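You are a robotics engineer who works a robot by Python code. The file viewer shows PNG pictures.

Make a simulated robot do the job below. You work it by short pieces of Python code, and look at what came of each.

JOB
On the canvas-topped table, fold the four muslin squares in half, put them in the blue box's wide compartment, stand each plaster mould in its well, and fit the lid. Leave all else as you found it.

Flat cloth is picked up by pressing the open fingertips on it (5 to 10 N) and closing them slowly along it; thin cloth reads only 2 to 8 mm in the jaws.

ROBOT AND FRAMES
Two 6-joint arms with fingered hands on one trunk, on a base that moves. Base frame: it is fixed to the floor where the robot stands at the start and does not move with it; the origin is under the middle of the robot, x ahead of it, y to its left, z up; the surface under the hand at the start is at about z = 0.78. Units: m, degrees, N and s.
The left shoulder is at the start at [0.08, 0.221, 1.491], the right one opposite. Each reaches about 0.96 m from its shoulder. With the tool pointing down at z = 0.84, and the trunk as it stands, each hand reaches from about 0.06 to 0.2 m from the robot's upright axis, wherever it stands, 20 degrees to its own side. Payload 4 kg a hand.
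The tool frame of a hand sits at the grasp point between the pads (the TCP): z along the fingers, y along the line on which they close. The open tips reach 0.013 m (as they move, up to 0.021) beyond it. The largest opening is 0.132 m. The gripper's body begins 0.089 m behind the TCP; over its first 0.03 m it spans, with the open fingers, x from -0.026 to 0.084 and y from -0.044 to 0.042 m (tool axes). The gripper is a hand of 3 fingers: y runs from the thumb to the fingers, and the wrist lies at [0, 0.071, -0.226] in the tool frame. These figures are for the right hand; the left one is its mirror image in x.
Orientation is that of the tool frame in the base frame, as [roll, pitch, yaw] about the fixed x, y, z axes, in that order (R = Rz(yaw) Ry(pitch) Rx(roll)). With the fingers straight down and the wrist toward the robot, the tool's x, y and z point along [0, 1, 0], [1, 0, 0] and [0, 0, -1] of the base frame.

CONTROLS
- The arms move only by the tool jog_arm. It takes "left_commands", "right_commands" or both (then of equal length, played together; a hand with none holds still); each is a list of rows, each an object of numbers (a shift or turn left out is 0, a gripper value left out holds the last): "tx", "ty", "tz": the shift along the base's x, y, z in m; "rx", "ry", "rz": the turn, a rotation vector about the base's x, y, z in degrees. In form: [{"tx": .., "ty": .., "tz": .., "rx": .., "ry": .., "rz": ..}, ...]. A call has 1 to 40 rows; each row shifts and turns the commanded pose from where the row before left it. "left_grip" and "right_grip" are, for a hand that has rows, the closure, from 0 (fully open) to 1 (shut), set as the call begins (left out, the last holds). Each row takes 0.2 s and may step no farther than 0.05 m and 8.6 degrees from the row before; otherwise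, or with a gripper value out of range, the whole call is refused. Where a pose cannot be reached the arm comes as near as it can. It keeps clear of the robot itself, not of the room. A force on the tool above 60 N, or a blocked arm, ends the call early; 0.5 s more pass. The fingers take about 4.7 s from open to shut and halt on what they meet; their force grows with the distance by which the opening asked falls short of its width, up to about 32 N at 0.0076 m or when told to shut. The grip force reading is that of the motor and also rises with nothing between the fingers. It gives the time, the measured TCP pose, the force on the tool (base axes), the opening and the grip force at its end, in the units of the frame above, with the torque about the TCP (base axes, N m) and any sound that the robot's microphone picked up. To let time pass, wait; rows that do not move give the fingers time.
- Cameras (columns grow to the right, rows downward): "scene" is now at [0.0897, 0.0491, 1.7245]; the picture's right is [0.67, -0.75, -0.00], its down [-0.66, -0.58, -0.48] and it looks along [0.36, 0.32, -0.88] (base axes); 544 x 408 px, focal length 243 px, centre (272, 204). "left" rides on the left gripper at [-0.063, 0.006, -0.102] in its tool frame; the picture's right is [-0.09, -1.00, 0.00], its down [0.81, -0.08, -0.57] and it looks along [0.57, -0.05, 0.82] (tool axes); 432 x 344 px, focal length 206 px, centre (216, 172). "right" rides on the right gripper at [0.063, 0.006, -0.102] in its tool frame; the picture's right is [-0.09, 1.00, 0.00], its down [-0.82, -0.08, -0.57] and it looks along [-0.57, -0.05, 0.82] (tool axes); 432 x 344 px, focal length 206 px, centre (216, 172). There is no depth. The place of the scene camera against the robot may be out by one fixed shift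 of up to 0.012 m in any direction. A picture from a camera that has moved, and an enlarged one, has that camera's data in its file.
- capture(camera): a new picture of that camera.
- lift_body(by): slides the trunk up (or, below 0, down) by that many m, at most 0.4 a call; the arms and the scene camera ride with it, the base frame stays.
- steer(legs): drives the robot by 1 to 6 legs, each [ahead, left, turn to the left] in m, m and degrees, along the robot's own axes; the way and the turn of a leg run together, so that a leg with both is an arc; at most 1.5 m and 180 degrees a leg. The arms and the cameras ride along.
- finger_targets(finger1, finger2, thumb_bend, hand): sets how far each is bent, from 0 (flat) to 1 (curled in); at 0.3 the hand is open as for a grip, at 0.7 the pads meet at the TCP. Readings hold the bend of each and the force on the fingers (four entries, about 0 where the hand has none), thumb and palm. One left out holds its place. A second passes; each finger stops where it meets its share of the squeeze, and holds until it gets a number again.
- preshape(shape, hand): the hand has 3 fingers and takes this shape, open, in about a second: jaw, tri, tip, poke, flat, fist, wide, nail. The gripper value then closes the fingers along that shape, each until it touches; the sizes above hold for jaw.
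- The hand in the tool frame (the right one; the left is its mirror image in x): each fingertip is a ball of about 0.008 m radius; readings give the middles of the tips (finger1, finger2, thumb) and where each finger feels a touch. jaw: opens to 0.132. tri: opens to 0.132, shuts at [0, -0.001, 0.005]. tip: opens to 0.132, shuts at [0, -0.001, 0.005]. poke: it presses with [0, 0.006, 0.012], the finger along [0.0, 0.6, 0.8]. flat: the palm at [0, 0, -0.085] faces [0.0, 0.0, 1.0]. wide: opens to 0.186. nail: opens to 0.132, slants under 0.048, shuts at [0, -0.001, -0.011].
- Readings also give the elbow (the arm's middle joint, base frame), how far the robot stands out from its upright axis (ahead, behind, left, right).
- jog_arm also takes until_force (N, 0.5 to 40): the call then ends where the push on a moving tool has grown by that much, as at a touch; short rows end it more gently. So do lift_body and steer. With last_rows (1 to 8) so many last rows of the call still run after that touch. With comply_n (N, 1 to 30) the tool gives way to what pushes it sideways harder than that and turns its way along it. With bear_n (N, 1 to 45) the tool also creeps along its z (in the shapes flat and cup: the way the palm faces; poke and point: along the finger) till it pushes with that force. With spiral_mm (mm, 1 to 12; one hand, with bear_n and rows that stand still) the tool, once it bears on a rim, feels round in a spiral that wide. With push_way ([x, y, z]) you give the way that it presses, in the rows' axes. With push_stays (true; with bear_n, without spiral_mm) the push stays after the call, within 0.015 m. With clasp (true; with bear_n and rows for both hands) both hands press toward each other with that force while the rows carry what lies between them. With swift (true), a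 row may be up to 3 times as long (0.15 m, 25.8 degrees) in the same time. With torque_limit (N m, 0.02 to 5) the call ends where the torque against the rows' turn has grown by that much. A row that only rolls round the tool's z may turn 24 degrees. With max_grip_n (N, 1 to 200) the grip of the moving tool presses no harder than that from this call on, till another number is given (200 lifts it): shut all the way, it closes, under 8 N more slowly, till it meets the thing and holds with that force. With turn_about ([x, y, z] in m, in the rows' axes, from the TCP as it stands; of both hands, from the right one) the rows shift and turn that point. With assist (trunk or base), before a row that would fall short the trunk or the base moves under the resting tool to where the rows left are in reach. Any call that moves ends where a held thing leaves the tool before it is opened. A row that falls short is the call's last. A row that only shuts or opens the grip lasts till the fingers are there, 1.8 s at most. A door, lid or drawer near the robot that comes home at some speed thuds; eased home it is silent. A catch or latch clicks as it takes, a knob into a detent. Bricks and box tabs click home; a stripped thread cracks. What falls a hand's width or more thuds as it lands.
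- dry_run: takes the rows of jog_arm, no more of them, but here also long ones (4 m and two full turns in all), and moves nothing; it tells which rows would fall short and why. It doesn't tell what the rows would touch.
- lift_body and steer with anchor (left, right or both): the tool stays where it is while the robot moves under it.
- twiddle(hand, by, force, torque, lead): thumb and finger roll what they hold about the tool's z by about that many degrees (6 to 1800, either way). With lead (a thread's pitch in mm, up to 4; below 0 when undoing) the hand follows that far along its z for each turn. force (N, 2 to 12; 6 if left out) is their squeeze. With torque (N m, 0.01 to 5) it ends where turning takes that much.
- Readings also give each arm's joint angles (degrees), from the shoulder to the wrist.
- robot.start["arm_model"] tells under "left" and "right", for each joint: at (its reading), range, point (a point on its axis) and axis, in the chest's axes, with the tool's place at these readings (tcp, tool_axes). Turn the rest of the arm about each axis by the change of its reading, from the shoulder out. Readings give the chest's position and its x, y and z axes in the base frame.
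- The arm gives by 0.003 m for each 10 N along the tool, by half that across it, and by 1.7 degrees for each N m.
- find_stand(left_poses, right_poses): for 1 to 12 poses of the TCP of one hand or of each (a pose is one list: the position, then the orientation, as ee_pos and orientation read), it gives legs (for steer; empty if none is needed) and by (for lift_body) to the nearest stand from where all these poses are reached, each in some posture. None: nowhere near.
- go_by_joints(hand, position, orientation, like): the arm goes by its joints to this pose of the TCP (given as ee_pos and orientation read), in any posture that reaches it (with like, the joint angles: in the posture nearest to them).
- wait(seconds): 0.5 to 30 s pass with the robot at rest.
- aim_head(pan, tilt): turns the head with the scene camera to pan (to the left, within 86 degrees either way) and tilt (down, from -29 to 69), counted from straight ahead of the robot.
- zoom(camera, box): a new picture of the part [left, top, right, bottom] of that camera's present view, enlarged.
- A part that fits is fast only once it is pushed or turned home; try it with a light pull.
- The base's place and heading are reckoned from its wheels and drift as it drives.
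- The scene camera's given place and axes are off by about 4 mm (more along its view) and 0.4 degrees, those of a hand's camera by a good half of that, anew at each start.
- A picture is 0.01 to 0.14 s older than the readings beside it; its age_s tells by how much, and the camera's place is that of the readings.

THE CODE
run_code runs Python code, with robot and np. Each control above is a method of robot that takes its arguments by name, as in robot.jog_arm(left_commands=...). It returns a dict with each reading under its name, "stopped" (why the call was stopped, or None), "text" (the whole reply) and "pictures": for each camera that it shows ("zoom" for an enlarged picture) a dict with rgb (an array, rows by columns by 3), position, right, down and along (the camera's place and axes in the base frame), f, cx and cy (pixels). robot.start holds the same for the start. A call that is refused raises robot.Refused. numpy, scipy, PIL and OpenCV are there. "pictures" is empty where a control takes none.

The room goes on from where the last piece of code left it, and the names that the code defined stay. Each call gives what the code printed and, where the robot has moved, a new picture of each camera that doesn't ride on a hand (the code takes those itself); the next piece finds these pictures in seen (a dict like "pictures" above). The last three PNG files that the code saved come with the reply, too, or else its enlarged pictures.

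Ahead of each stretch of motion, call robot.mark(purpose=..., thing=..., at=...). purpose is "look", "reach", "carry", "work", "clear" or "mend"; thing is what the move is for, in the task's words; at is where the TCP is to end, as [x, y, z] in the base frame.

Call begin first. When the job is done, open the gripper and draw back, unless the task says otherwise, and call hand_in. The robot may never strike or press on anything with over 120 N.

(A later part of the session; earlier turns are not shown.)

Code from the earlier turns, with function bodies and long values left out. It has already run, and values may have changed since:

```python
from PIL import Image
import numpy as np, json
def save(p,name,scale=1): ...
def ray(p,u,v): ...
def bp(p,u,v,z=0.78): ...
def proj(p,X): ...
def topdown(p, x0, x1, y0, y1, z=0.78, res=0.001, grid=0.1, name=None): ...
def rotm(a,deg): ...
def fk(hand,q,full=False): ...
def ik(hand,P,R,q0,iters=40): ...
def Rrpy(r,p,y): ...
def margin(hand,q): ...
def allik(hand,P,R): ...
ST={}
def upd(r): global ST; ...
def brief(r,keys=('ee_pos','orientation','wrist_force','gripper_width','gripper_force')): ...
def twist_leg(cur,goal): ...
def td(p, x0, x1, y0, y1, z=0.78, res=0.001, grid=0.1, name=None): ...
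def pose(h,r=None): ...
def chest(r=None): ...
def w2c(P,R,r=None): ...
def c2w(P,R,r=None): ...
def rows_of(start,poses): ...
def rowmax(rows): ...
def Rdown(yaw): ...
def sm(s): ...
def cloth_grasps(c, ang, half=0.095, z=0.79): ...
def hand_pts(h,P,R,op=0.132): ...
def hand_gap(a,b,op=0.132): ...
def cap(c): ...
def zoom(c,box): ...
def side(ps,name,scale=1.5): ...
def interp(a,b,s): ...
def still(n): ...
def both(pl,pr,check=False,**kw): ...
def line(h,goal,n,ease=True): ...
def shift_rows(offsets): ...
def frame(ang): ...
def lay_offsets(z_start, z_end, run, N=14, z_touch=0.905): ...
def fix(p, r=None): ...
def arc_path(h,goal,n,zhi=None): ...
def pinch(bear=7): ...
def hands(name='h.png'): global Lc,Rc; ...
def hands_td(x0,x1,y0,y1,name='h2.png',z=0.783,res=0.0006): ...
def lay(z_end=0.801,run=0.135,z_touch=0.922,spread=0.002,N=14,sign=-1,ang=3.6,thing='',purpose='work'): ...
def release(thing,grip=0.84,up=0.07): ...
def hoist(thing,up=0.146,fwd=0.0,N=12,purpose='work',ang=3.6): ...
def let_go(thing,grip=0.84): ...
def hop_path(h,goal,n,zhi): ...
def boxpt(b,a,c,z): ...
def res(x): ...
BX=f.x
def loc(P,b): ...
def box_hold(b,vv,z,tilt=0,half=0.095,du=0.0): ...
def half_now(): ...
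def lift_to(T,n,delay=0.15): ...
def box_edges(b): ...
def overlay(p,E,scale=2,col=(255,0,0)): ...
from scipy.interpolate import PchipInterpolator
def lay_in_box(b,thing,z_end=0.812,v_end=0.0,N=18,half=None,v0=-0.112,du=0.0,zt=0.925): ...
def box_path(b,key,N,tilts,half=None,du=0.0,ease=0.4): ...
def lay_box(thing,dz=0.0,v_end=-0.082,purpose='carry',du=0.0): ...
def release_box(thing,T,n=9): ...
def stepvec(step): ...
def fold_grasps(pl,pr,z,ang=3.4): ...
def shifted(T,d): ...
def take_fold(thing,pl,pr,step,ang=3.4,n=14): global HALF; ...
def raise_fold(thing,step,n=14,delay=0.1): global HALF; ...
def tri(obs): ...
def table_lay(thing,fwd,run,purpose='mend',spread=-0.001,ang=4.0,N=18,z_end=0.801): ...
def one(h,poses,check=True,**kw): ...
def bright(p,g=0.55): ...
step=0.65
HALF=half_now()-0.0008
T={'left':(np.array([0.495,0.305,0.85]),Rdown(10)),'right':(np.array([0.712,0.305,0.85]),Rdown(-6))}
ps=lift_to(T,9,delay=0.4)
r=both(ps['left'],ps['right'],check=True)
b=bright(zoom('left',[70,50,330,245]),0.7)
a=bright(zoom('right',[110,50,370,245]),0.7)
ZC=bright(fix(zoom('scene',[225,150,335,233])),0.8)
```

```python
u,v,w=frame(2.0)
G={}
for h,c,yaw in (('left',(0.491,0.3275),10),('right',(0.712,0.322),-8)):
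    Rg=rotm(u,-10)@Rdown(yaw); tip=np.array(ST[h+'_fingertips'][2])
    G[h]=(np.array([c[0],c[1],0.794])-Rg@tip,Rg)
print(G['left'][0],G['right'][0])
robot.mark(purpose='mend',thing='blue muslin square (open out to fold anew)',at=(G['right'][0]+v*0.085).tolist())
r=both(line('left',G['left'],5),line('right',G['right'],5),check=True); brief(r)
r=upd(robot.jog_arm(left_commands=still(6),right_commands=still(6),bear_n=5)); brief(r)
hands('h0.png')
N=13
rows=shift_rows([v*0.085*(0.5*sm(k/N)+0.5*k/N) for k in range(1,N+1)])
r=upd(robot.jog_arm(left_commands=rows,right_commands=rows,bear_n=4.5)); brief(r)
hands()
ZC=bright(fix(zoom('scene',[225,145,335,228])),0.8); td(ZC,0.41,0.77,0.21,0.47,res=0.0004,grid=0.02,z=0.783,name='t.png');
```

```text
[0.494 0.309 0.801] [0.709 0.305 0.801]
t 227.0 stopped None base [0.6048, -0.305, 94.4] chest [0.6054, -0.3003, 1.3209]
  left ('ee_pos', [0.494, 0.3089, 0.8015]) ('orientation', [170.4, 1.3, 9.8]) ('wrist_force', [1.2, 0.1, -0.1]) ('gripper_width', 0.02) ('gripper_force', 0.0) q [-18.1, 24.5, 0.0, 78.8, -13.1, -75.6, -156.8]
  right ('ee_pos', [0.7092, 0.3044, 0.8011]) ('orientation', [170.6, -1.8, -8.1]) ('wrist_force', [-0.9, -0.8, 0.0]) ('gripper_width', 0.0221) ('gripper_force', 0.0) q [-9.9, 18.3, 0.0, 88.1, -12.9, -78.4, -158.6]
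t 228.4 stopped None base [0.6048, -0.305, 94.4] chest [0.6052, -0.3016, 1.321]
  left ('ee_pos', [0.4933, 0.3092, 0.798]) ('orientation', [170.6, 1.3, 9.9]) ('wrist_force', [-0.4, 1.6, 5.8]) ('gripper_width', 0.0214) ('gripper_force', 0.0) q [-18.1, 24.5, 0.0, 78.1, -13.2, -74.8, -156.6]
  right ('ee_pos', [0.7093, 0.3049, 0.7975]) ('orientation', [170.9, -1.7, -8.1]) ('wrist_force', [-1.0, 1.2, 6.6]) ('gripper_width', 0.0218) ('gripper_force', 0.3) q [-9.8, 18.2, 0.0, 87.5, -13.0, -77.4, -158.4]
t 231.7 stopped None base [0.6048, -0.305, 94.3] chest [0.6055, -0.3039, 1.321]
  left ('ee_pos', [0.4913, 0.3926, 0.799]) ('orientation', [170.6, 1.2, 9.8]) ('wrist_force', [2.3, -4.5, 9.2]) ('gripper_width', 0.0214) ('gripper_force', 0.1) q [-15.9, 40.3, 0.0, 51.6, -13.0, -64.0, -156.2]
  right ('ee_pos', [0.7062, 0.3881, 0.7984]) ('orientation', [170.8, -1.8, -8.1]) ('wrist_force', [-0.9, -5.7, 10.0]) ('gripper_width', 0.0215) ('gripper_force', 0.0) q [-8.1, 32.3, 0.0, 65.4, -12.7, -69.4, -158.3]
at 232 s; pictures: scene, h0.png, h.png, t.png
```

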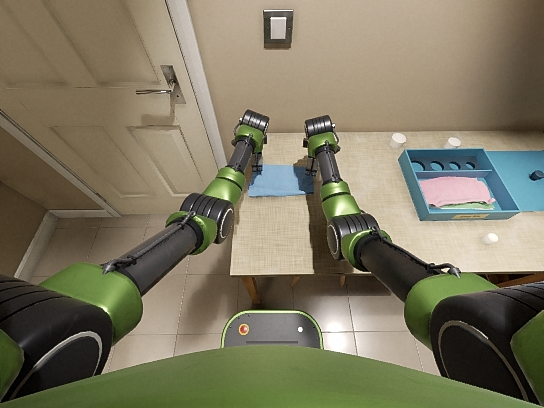

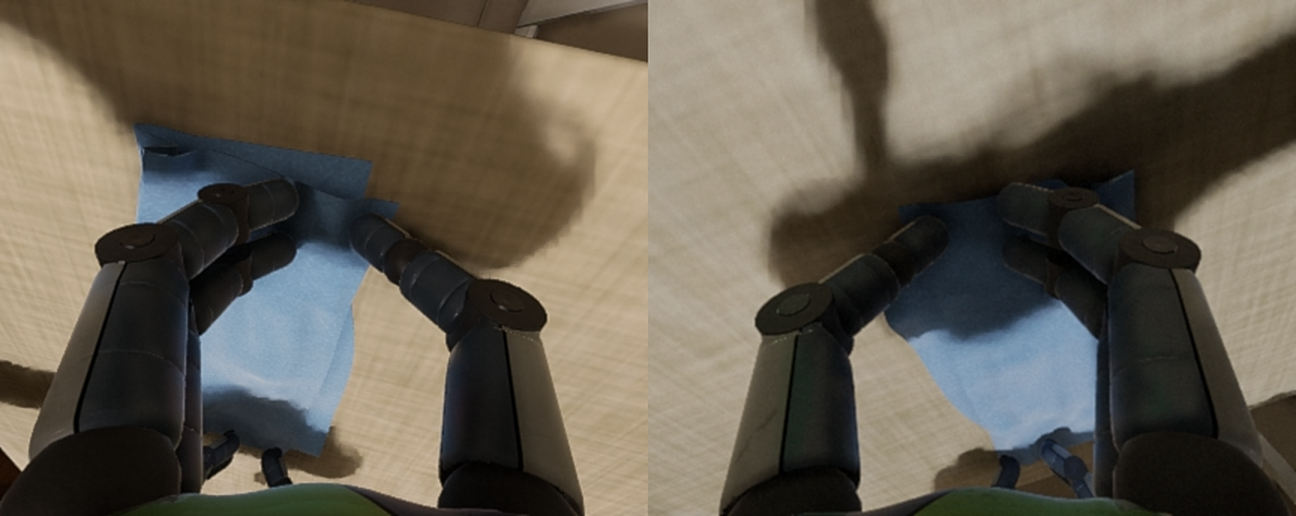

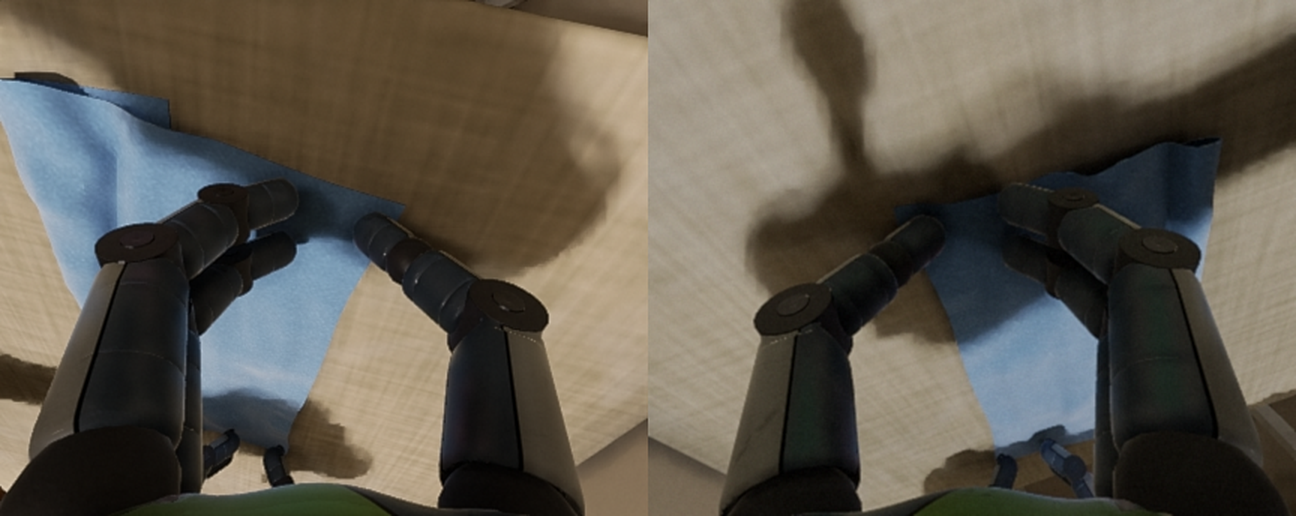

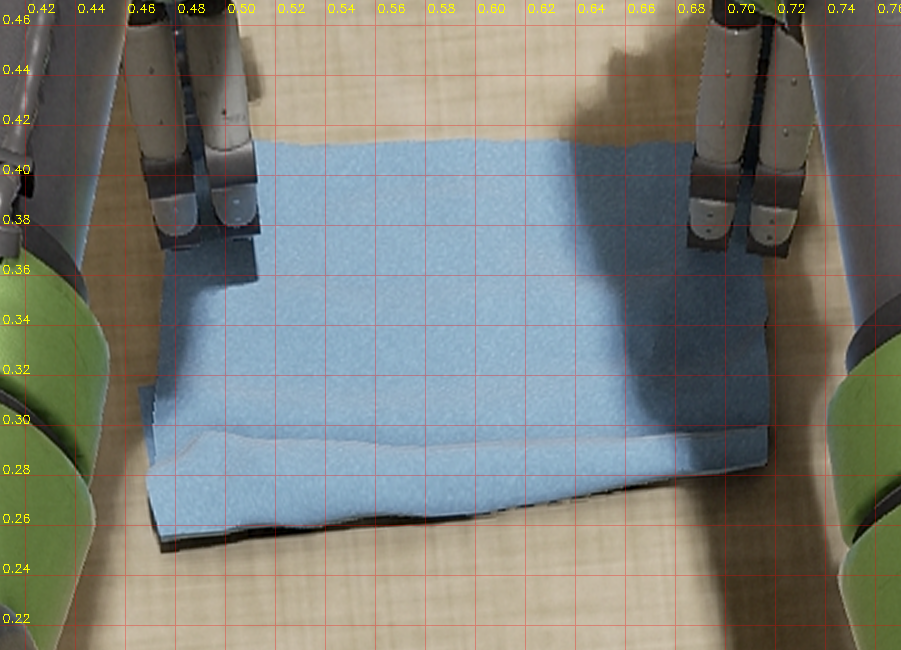

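```python
rows=shift_rows([v*0.022*k/4 for k in range(1,5)])
r=upd(robot.jog_arm(left_commands=rows,right_commands=rows,bear_n=4)); brief(r)
G={'left':(np.array([0.499,0.407,0.799]),Rdown(8)),'right':(np.array([0.690,0.405,0.799]),Rdown(-7))}
ps={}
for h in G:
    a=pose(h); ps[h]=[]
    for z,s in zip((0.805,0.809,0.809,0.805,0.7995),(0,0.25,0.7,1,1)):
        P,R=interp(a,G[h],s); P[2]=z; ps[h].append((P,R))
r=both(ps['left'],ps['right'],check=True); brief(r)
hands('h0.png'); hands_td(0.41,0.77,0.24,0.50)
```

```text
t 233.0 stopped None base [0.6048, -0.305, 94.3] chest [0.6055, -0.3025, 1.3209]
  left ('ee_pos', [0.4902, 0.415, 0.799]) ('orientation', [170.4, 1.3, 9.8]) ('wrist_force', [1.6, -3.4, 5.7]) ('gripper_width', 0.0214) ('gripper_force', 0.1) q [-15.5, 46.1, 0.0, 41.2, -13.3, -59.5, -155.6]
  right ('ee_pos', [0.7057, 0.4104, 0.7986]) ('orientation', [170.7, -1.8, -8.1]) ('wrist_force', [-0.5, -3.2, 6.5]) ('gripper_width', 0.0215) ('gripper_force', 0.0) q [-7.7, 36.6, 0.0, 58.3, -12.7, -66.7, -158.1]
t 234.5 stopped None base [0.6048, -0.305, 94.4] chest [0.6053, -0.2995, 1.3209]
  left ('ee_pos', [0.4987, 0.4078, 0.7968]) ('orientation', [179.6, 0.1, 7.9]) ('wrist_force', [0.8, 0.2, -0.6]) ('gripper_width', 0.0206) ('gripper_force', 0.2) q [-17.1, 35.3, 0.0, 59.1, -15.6, -57.4, -155.4]
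  right ('ee_pos', [0.6898, 0.4058, 0.7963]) ('orientation', [179.5, 0.0, -7.0]) ('wrist_force', [-0.4, 0.1, -0.4]) ('gripper_width', 0.0216) ('gripper_force', 0.2) q [-9.8, 28.9, 0.0, 69.7, -15.3, -61.7, -155.9]
at 234 s; pictures: scene, h0.png, h2.png
```

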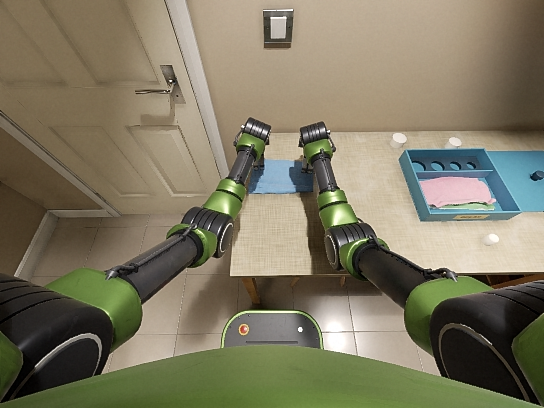

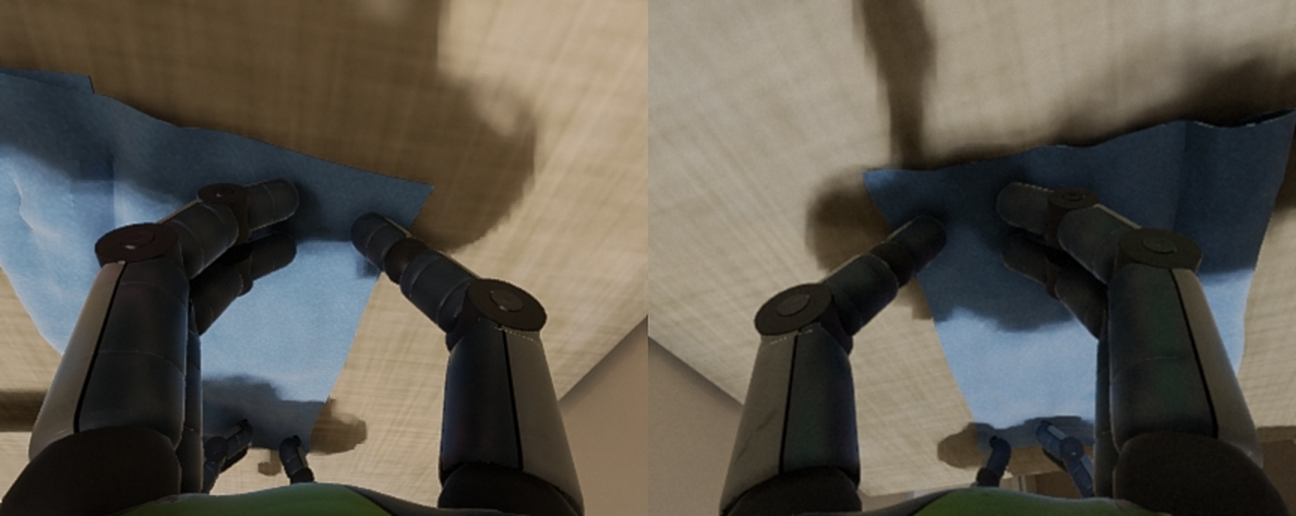

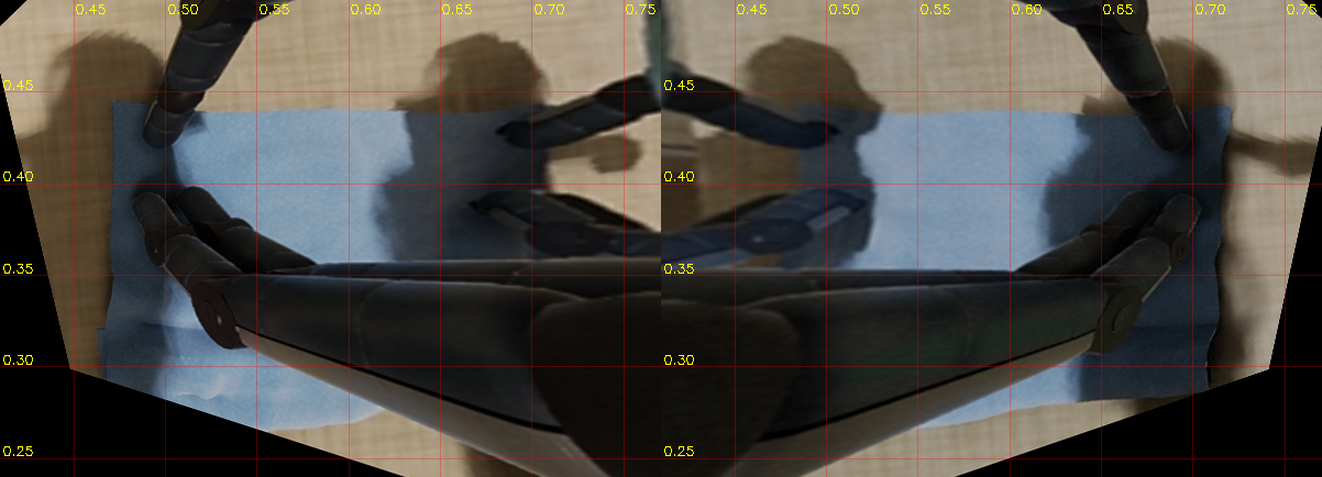

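```python
pinch(bear=7)
u,v,w=frame(2.0)
half=half_now()-0.001; C=np.array([0.60,0.205,1.025])
T={'left':(C-half*u,rotm(u,10)@Rdown(10)),'right':(C+half*u,rotm(u,10)@Rdown(-6))}
robot.mark(purpose='mend',thing='blue muslin square (open out to fold anew)',at=T['right'][0].tolist())
ps=lift_to(T,18,delay=0.1)
r=both(ps['left'],ps['right'],check=True); brief(r)
hands()
ZC=bright(fix(zoom('scene',[205,130,355,243])),0.8); save(ZC,'z.png',1.5)
```

```text
t 235.4 stopped None base [0.6048, -0.3051, 94.4] chest [0.6053, -0.3026, 1.3212]
  left ('ee_pos', [0.4989, 0.4079, 0.7953]) ('orientation', [180.0, 0.1, 8.0]) ('wrist_force', [0.2, -1.0, 8.6]) ('gripper_width', 0.0215) ('gripper_force', 0.1) q [-17.2, 35.6, 0.0, 58.0, -15.9, -56.4, -155.0]
  right ('ee_pos', [0.69, 0.4062, 0.7944]) ('orientation', [-179.9, 0.0, -7.0]) ('wrist_force', [0.0, -0.2, 7.7]) ('gripper_width', 0.0218) ('gripper_force', 0.1) q [-9.8, 29.0, 0.0, 68.8, -15.5, -60.6, -155.6]
t 237.6 stopped None base [0.6048, -0.305, 94.4] chest [0.6053, -0.3014, 1.3209]
  left ('ee_pos', [0.4997, 0.4084, 0.795]) ('orientation', [-179.8, -0.1, 7.9]) ('wrist_force', [2.8, 0.2, 5.0]) ('gripper_width', 0.0) ('gripper_force', 32.0) q [-17.2, 35.3, 0.0, 58.6, -15.7, -56.3, -155.1]
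  right ('ee_pos', [0.6894, 0.4053, 0.7917]) ('orientation', [179.6, 0.1, -6.9]) ('wrist_force', [-3.0, -1.7, 3.2]) ('gripper_width', 0.0058) ('gripper_force', 31.4) q [-9.8, 29.0, 0.0, 68.7, -15.3, -60.7, -155.7]
[[-0.0124, 0.0031, 0.0054], [0.012, 0.0018, 0.005], [0.0004, -0.006, 0.0027]] [[0.0116, -0.0018, 0.0023], [-0.0123, -0.0003, 0.0034], [0.0001, -0.0108, -0.0001]]
t 241.8 stopped None base [0.6048, -0.305, 94.4] chest [0.6054, -0.3015, 1.3209]
  left ('ee_pos', [0.5052, 0.2009, 1.0217]) ('orientation', [-170.5, -1.6, 9.8]) ('wrist_force', [3.1, 0.1, -1.0]) ('gripper_width', 0.0) ('gripper_force', 32.8) q [-27.0, 15.9, 0.0, 130.2, -23.5, -100.0, -160.9]
  right ('ee_pos', [0.6943, 0.2088, 1.0231]) ('orientation', [-170.0, 1.3, -6.2]) ('wrist_force', [-1.6, 0.8, -1.2]) ('gripper_width', 0.005) ('gripper_force', 31.8) q [-19.0, 12.7, 0.0, 135.5, -21.9, -100.8, -163.4]
at 243 s; pictures: scene, h.png, z.png
```

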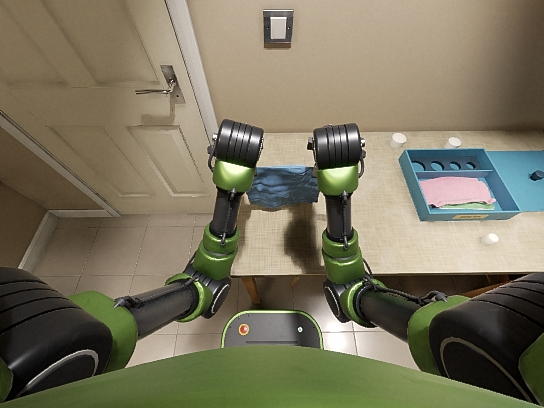

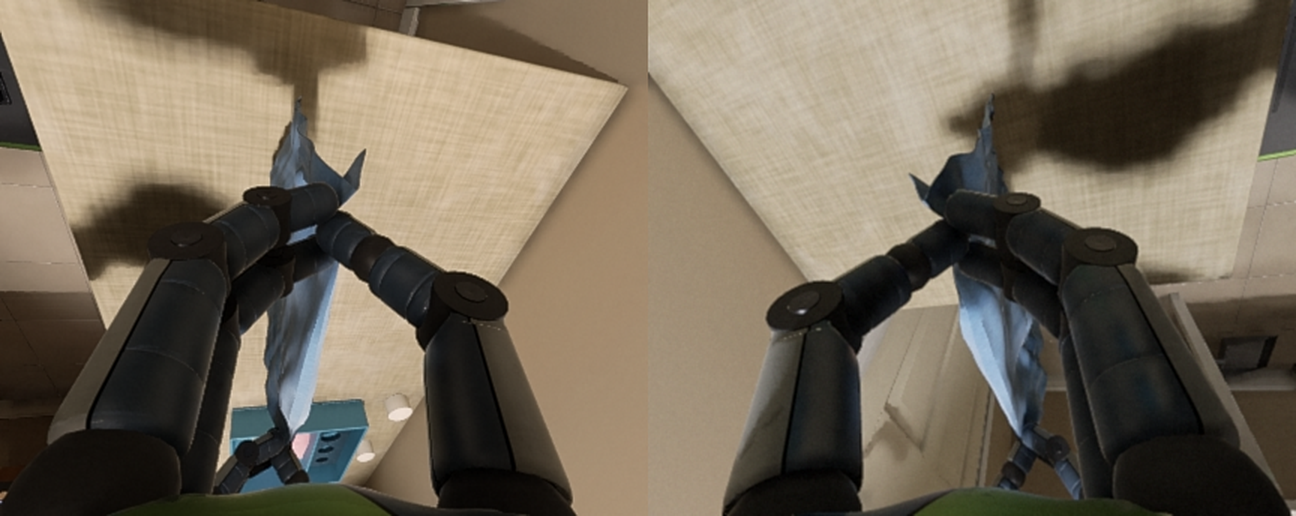

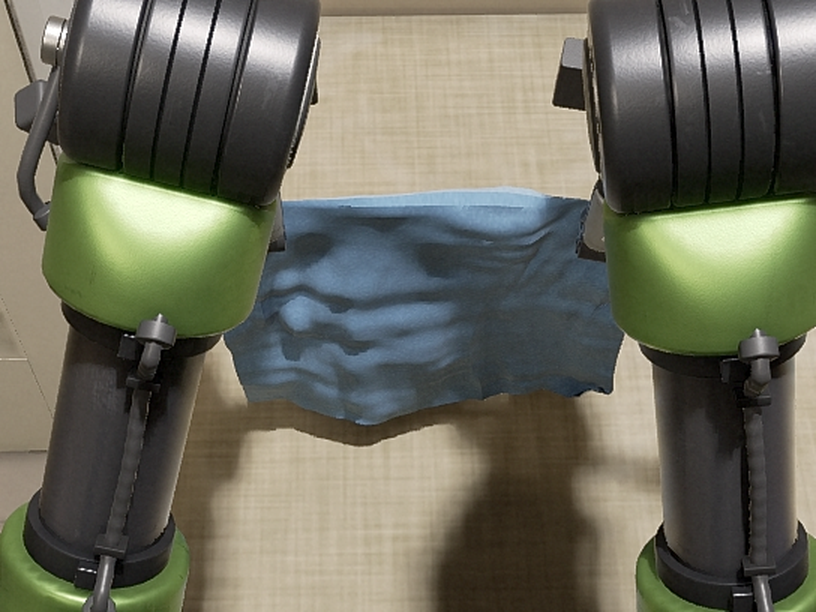

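```python
a={h:pose(h) for h in ('left','right')}
c0=(a['left'][0]+a['right'][0])/2
key=np.array([[0,c0[2]],[0.022,0.997],[0.115,0.912],[0.195,0.83],[0.238,0.802]])
d=np.r_[0,np.cumsum(np.linalg.norm(np.diff(key,axis=0),axis=1))]; f=PchipInterpolator(d/d[-1],key)
N=22; ps={'left':[],'right':[]}
for k in range(1,N+1):
    s=0.7*k/N+0.3*sm(k/N); vv,z=f(s)
    for h,sg in (('left',1),('right',-1)):
        ps[h].append((a[h][0]+v*vv+w*(z-c0[2])+u*sg*0.001*min(1,k/4),rotm(u,-10*sm(s))@a[h][1]))
robot.mark(purpose='mend',thing='blue muslin square (open out to fold anew)',at=ps['right'][-1][0].tolist())
r=both(ps['left'],ps['right'],check=True); brief(r)
hands()
ZC=bright(fix(zoom('scene',[225,135,335,218])),0.8); td(ZC,0.41,0.77,0.20,0.52,res=0.0004,grid=0.02,z=0.782,name='t.png');
```

```text
t 248.3 stopped None base [0.6048, -0.305, 94.4] chest [0.6053, -0.2995, 1.3209]
  left ('ee_pos', [0.4982, 0.439, 0.8005]) ('orientation', [179.7, 0.0, 9.8]) ('wrist_force', [1.0, -0.6, -0.4]) ('gripper_width', 0.0) ('gripper_force', 32.5) q [-16.6, 42.3, 0.0, 47.3, -17.5, -53.1, -152.1]
  right ('ee_pos', [0.685, 0.4466, 0.8027]) ('orientation', [-179.8, -0.1, -6.1]) ('wrist_force', [-1.0, -0.4, -0.5]) ('gripper_width', 0.005) ('gripper_force', 32.4) q [-9.3, 36.3, 0.0, 58.2, -15.3, -56.9, -156.1]
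at 248 s; pictures: scene, h.png, t.png
```

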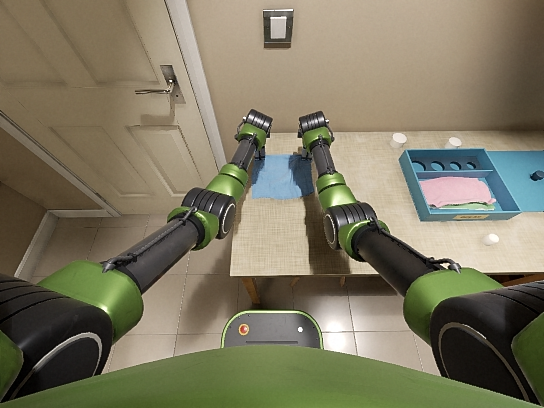

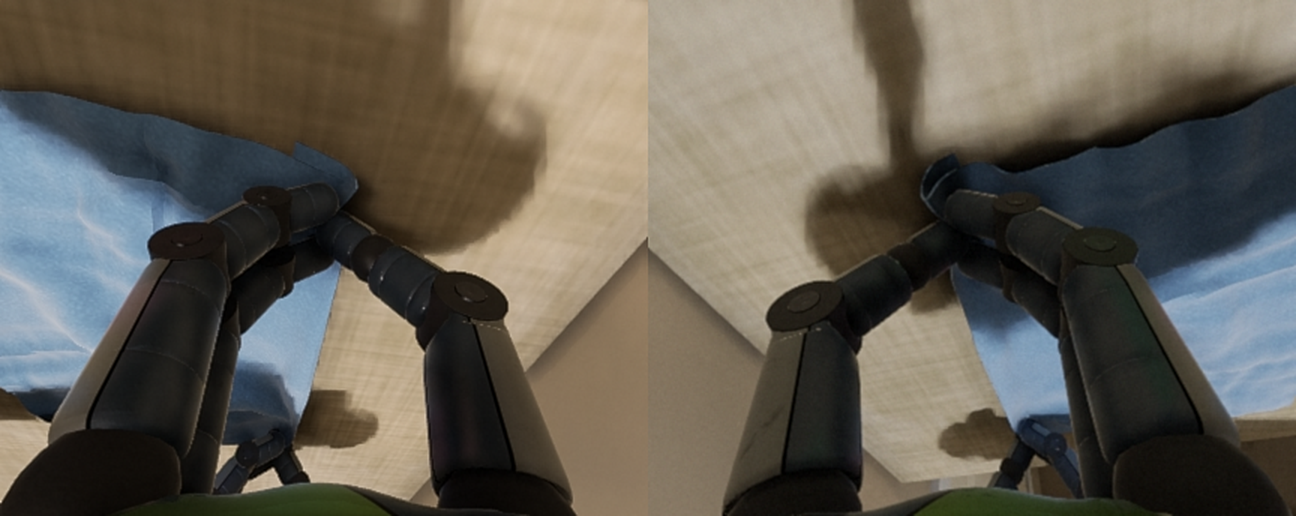

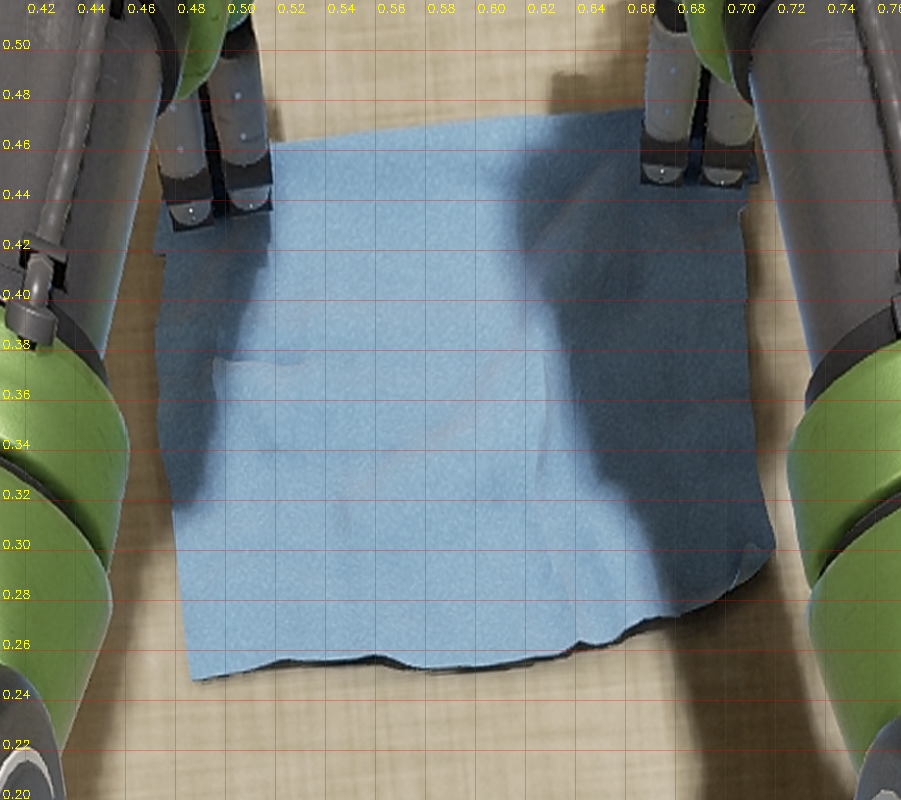

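```python
offs=[w*0.012+v*0.002,w*0.026+v*0.003,w*0.036+v*0.002,w*0.036-v*0.002,w*0.026-v*0.008,w*0.015-v*0.015,w*0.006-v*0.021,w*0.002-v*0.024]
rows=shift_rows(offs)
r=upd(robot.jog_arm(left_commands=rows,right_commands=rows)); brief(r)
hands()
ZC=bright(fix(zoom('scene',[225,135,335,218])),0.8); td(ZC,0.41,0.77,0.20,0.52,res=0.0004,grid=0.02,z=0.782,name='t.png');
```

```text
t 250.4 stopped None base [0.6048, -0.305, 94.4] chest [0.6054, -0.3001, 1.321]
  left ('ee_pos', [0.4993, 0.4152, 0.8035]) ('orientation', [179.8, 0.0, 9.9]) ('wrist_force', [1.6, 0.1, 0.7]) ('gripper_width', 0.0) ('gripper_force', 32.1) q [-17.2, 36.9, 0.0, 57.3, -16.9, -57.6, -153.0]
  right ('ee_pos', [0.6861, 0.4225, 0.8052]) ('orientation', [-179.8, -0.1, -6.1]) ('wrist_force', [-1.4, 0.0, 0.2]) ('gripper_width', 0.005) ('gripper_force', 32.4) q [-9.8, 31.7, 0.0, 66.4, -15.1, -60.4, -156.7]
at 251 s; pictures: scene, h.png, t.png
```

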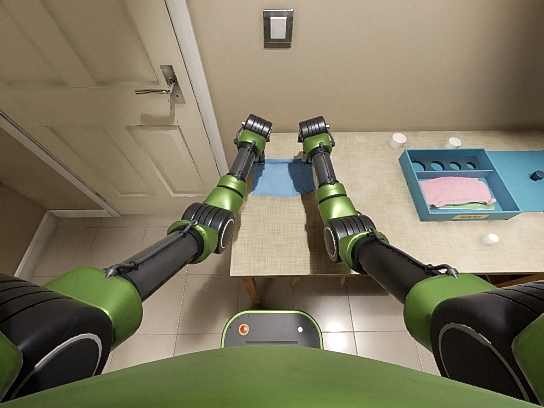

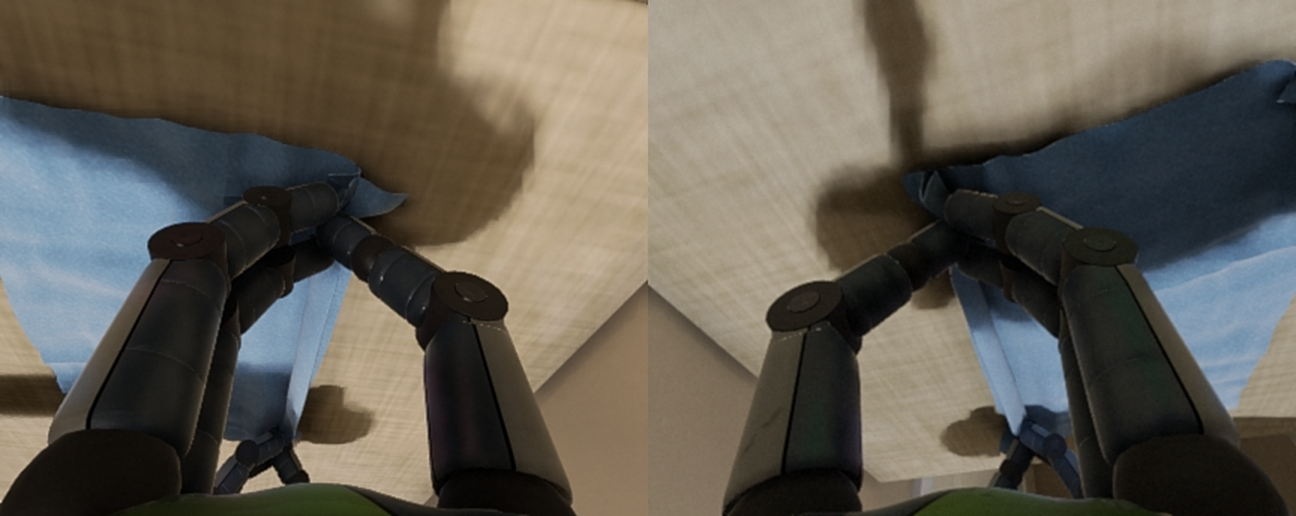

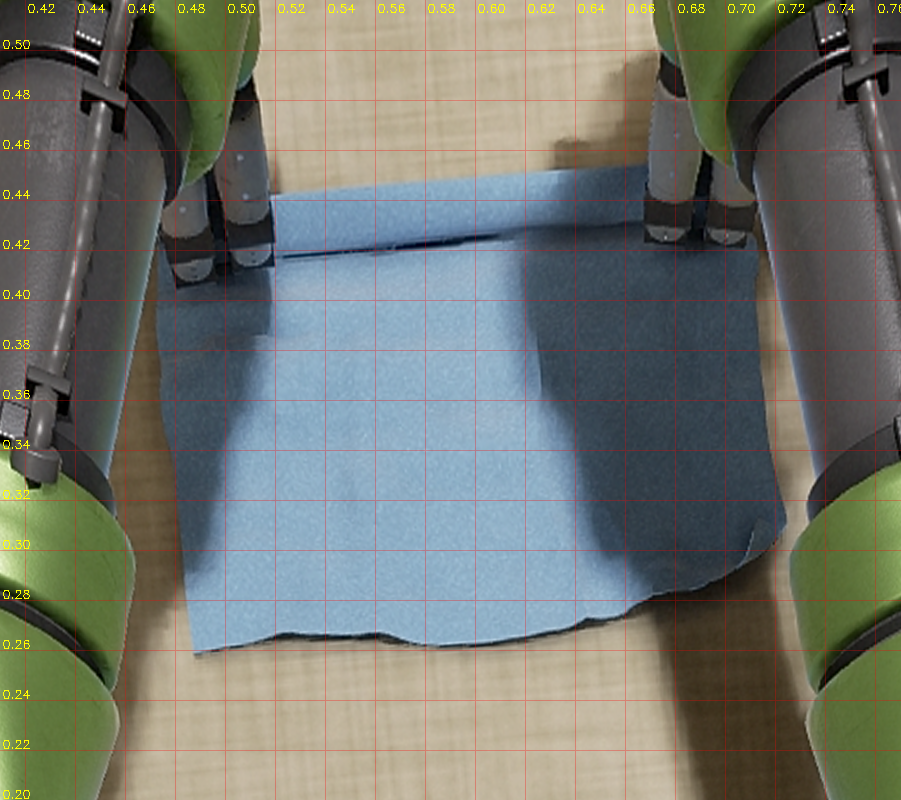

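```python
rows=shift_rows([v*0.006+w*0.001,v*0.016+w*0.002,v*0.027+w*0.001,v*0.033])
r=upd(robot.jog_arm(left_commands=rows,right_commands=rows))
r=upd(robot.jog_arm(left_commands=still(1),right_commands=still(1),left_grip=0.84,right_grip=0.84))
T={'left':(np.array([0.502,0.36,0.86]),Rdown(11)),'right':(np.array([0.69,0.36,0.86]),Rdown(-5))}
ps=lift_to(T,9,delay=0.4)
for h in ps:
    z0=pose(h)[0][2]
    for k,(P,R) in enumerate(ps[h]): P[2]=z0+(0.86-z0)*sm(min(1,(k+1)/5))
r=both(ps['left'],ps['right'],check=True); brief(r)
Lc=bright(cap('left'),0.75);Rc=bright(cap('right'),0.75); side([Lc,Rc],'h.png'); hands_td(0.43,0.76,0.22,0.52)
ZC=bright(fix(zoom('scene',[225,135,335,218])),0.8); td(ZC,0.41,0.77,0.20,0.52,res=0.0004,grid=0.02,z=0.782,name='t.png');
```

```text
t 255.3 stopped None base [0.6048, -0.305, 94.4] chest [0.6053, -0.3002, 1.3209]
  left ('ee_pos', [0.5016, 0.3597, 0.8601]) ('orientation', [-179.9, -0.1, 11.2]) ('wrist_force', [0.8, -0.3, -0.8]) ('gripper_width', 0.0214) ('gripper_force', 0.0) q [-18.9, 28.2, 0.0, 81.4, -16.9, -72.9, -154.7]
  right ('ee_pos', [0.6904, 0.36, 0.8601]) ('orientation', [179.9, -0.1, -5.2]) ('wrist_force', [-0.6, -0.1, -0.4]) ('gripper_width', 0.0221) ('gripper_force', 0.0) q [-10.9, 23.1, 0.0, 89.5, -13.6, -74.9, -160.4]
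at 255 s; pictures: scene, h.png, h2.png, t.png
```

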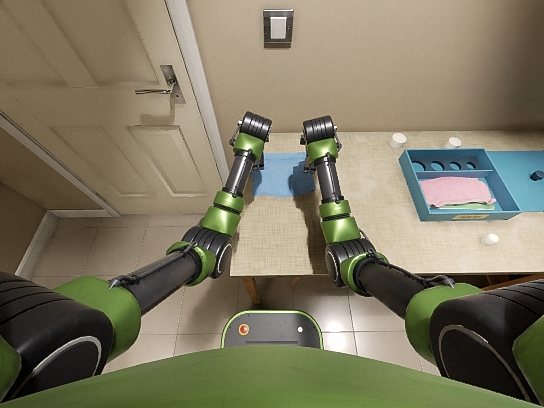

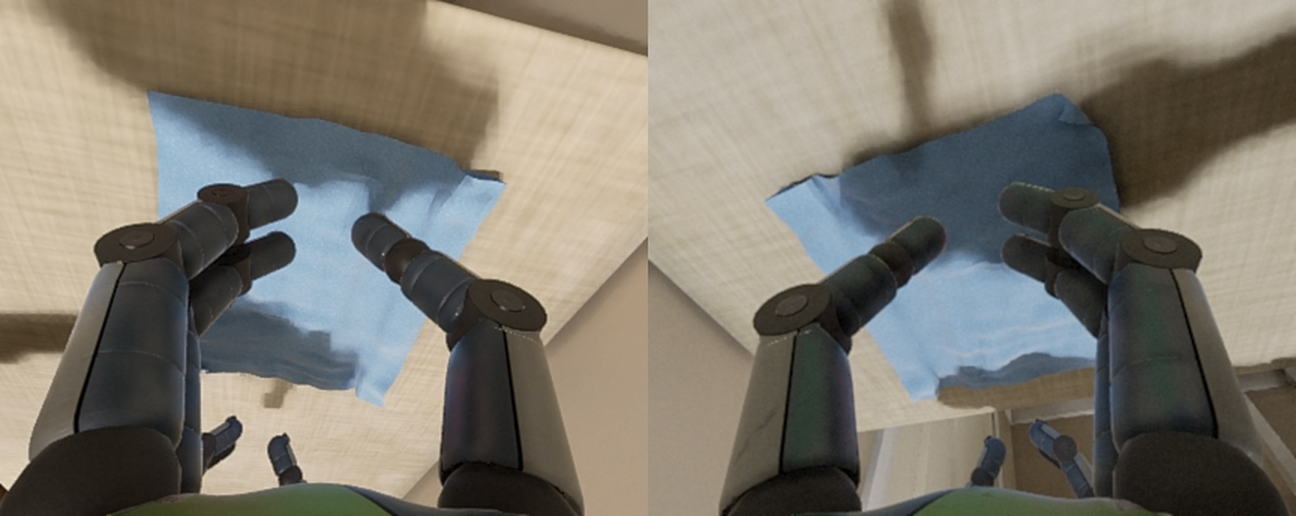

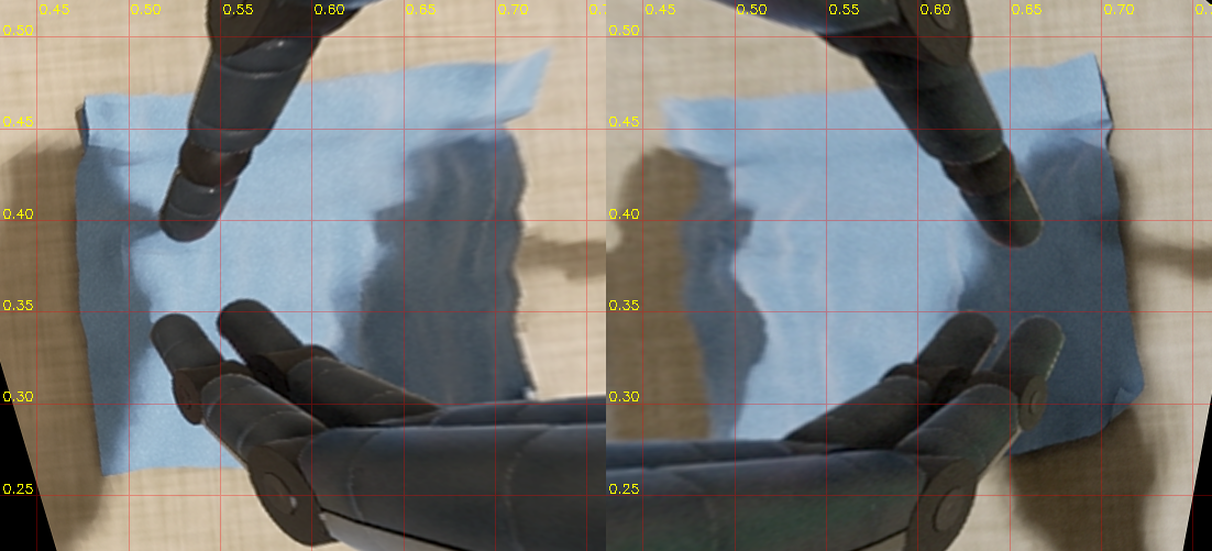

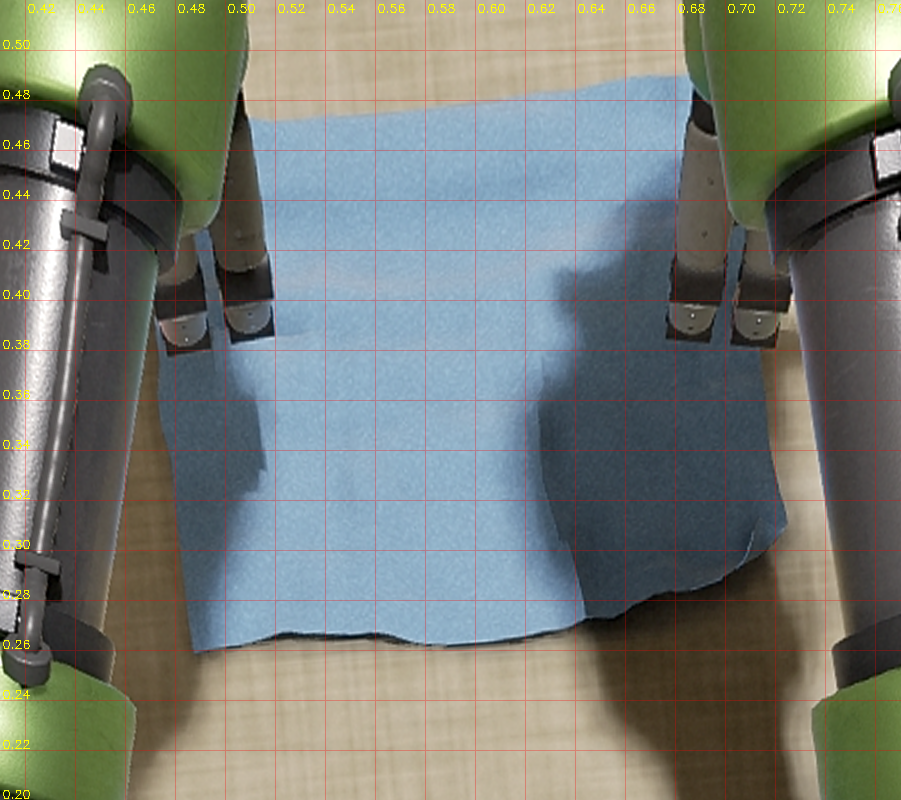

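```python
a=bright(zoom('right',[245,50,325,110]),0.5); b=bright(zoom('right',[65,95,145,155]),0.6); c=bright(zoom('left',[280,90,360,150]),0.6); d=bright(zoom('scene',[292,175,322,197]),0.5)
im=np.vstack([np.hstack([a['rgb'],d['rgb']]),np.hstack([b['rgb'],c['rgb']])]); Image.fromarray(im).resize((1400,1050)).save('z.png')
```

```text
Traceback (most recent call last):
  File "code72", line 2, in <module>
    im=np.vstack([np.hstack([a['rgb'],d['rgb']]),np.hstack([b['rgb'],c['rgb']])]); Image.fromarray(im).resize((1400,1050)).save('z.png')
                  ~~~~~~~~~^^^^^^^^^^^^^^^^^^^^^
ValueError: all the input array dimensions except for the concatenation axis must match exactly, but along dimension 0, the array at index 0 has size 344 and the array at index 1 has size 408
at 255 s; pictures: 383_zoom.png, 384_zoom.png, 385_zoom.png
```

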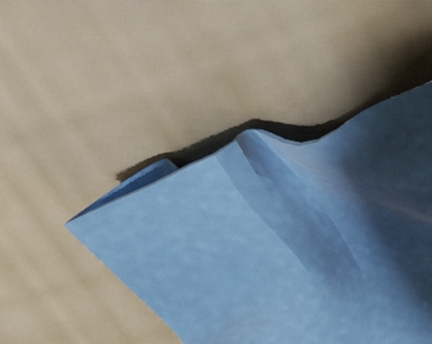

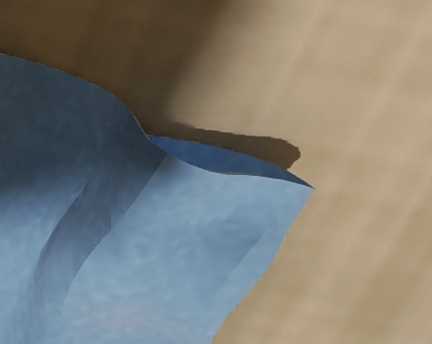

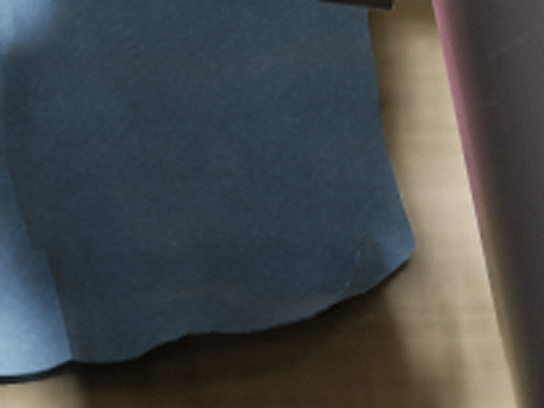

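```python
save(a,'z.png',2.2)
print(tri([(b,67,222),(fix(zoom('scene',[272,140,332,185])),0,0)])[0] if False else '')
```

```text
at 255 s; pictures: z.png
```

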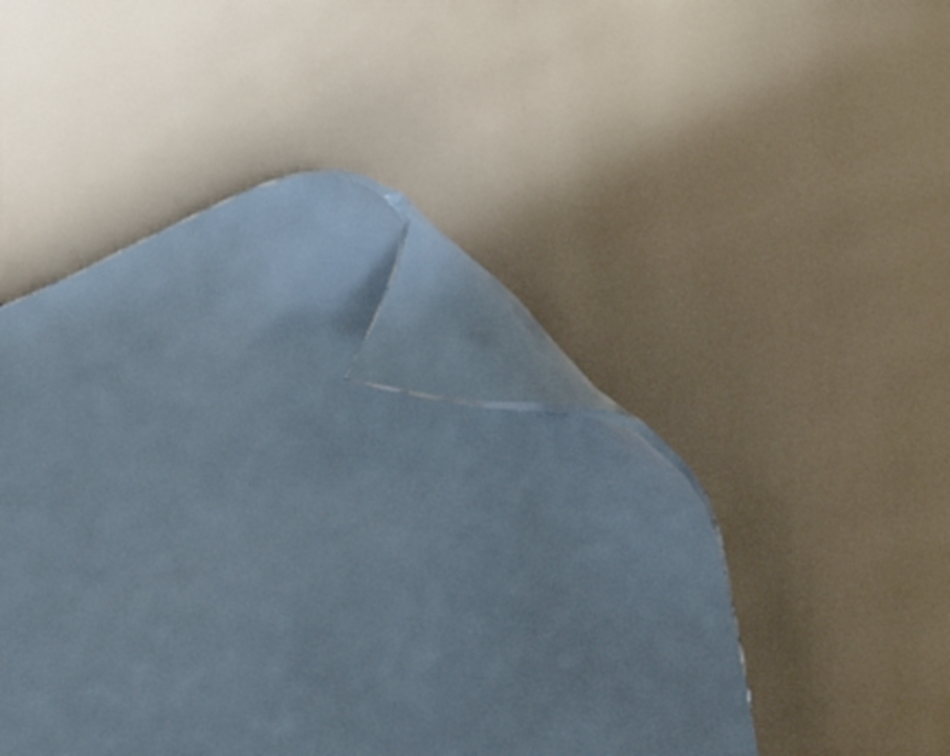

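```python
u,v,w=frame(5.0)
GL=(np.array([0.499,0.386,0.799]),Rdown(12))
Rg=rotm(u,-10)@Rdown(-6); tip=np.array(ST['right_fingertips'][2])
GR=(np.array([0.692,0.313,0.7945])-Rg@tip,Rg)
robot.mark(purpose='mend',thing='blue muslin square (smooth the dog-eared corner)',at=(GR[0]+[0.05,-0.024,0]).tolist())
r=both(arc_path('left',GL,7),arc_path('right',GR,7),check=True); brief(r)
r=upd(robot.jog_arm(left_commands=still(5),bear_n=10,push_stays=True)); brief(r)
r=upd(robot.jog_arm(right_commands=[dict(tz=-0.002),dict(tz=-0.001)]+still(3),bear_n=3)); brief(r)
Ra=bright(cap('right'),0.6)
d=np.array([0.88,-0.47,0])*0.056
N=10
r=upd(robot.jog_arm(right_commands=shift_rows([d*k/N for k in range(1,N+1)]),bear_n=3)); brief(r)
Rb=bright(cap('right'),0.6); side([Ra,Rb],'h.png')
ZC=bright(fix(zoom('scene',[230,140,340,223])),0.6); td(ZC,0.43,0.79,0.20,0.52,res=0.0004,grid=0.02,z=0.782,name='t.png');
```

```text
t 257.2 stopped None base [0.6048, -0.305, 94.4] chest [0.6054, -0.3005, 1.3209]
  left ('ee_pos', [0.499, 0.3861, 0.7996]) ('orientation', [179.9, -0.1, 11.7]) ('wrist_force', [0.7, -0.1, -0.1]) ('gripper_width', 0.0214) ('gripper_force', 0.1) q [-18.0, 31.4, 0.0, 66.1, -18.2, -61.4, -151.1]
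  right ('ee_pos', [0.6896, 0.293, 0.8019]) ('orientation', [170.0, -1.9, -5.6]) ('wrist_force', [-1.0, -0.7, 0.0]) ('gripper_width', 0.0221) ('gripper_force', 0.1) q [-12.2, 17.7, 0.0, 89.2, -12.7, -79.3, -158.9]
t 258.5 stopped None base [0.6048, -0.3051, 94.4] chest [0.6056, -0.3022, 1.321]
  left ('ee_pos', [0.4992, 0.3868, 0.7951]) ('orientation', [-179.8, -0.1, 11.8]) ('wrist_force', [0.8, -2.4, 11.1]) ('gripper_width', 0.0226) ('gripper_force', 0.0) q [-18.0, 31.6, 0.0, 64.7, -18.5, -60.2, -150.7]
  right ('ee_pos', [0.6897, 0.2928, 0.8019]) ('orientation', [170.1, -1.8, -5.6]) ('wrist_force', [-0.9, -0.3, -0.4]) ('gripper_width', 0.0221) ('gripper_force', 0.0) q [-12.2, 17.8, 0.0, 88.8, -12.7, -79.2, -158.9]
t 259.8 stopped None base [0.6048, -0.305, 94.4] chest [0.6053, -0.3029, 1.321]
  left ('ee_pos', [0.4992, 0.387, 0.7955]) ('orientation', [-179.8, -0.1, 11.8]) ('wrist_force', [-0.6, -3.2, 10.7]) ('gripper_width', 0.0199) ('gripper_force', 0.0) q [-18.0, 31.7, 0.0, 64.6, -18.6, -60.1, -150.5]
  right ('ee_pos', [0.689, 0.2929, 0.7977]) ('orientation', [170.4, -1.8, -5.6]) ('wrist_force', [-0.3, 0.1, 4.4]) ('gripper_width', 0.0214) ('gripper_force', 0.0) q [-12.3, 17.6, 0.0, 88.4, -12.8, -78.3, -158.6]
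t 262.5 stopped None base [0.6048, -0.305, 94.4] chest [0.6055, -0.3026, 1.321]
  left ('ee_pos', [0.5002, 0.3869, 0.7939]) ('orientation', [-180.0, -0.1, 11.8]) ('wrist_force', [1.1, -2.3, 10.3]) ('gripper_width', 0.0198) ('gripper_force', 0.4) q [-18.1, 31.8, 0.0, 64.2, -18.5, -60.0, -150.5]
  right ('ee_pos', [0.738, 0.267, 0.7984]) ('orientation', [170.2, -1.7, -5.5]) ('wrist_force', [-3.3, 1.1, 3.0]) ('gripper_width', 0.0214) ('gripper_force', 0.0) q [-7.2, 12.0, 0.0, 96.3, -10.2, -79.6, -164.0]
at 262 s; pictures: scene, h.png, t.png
```

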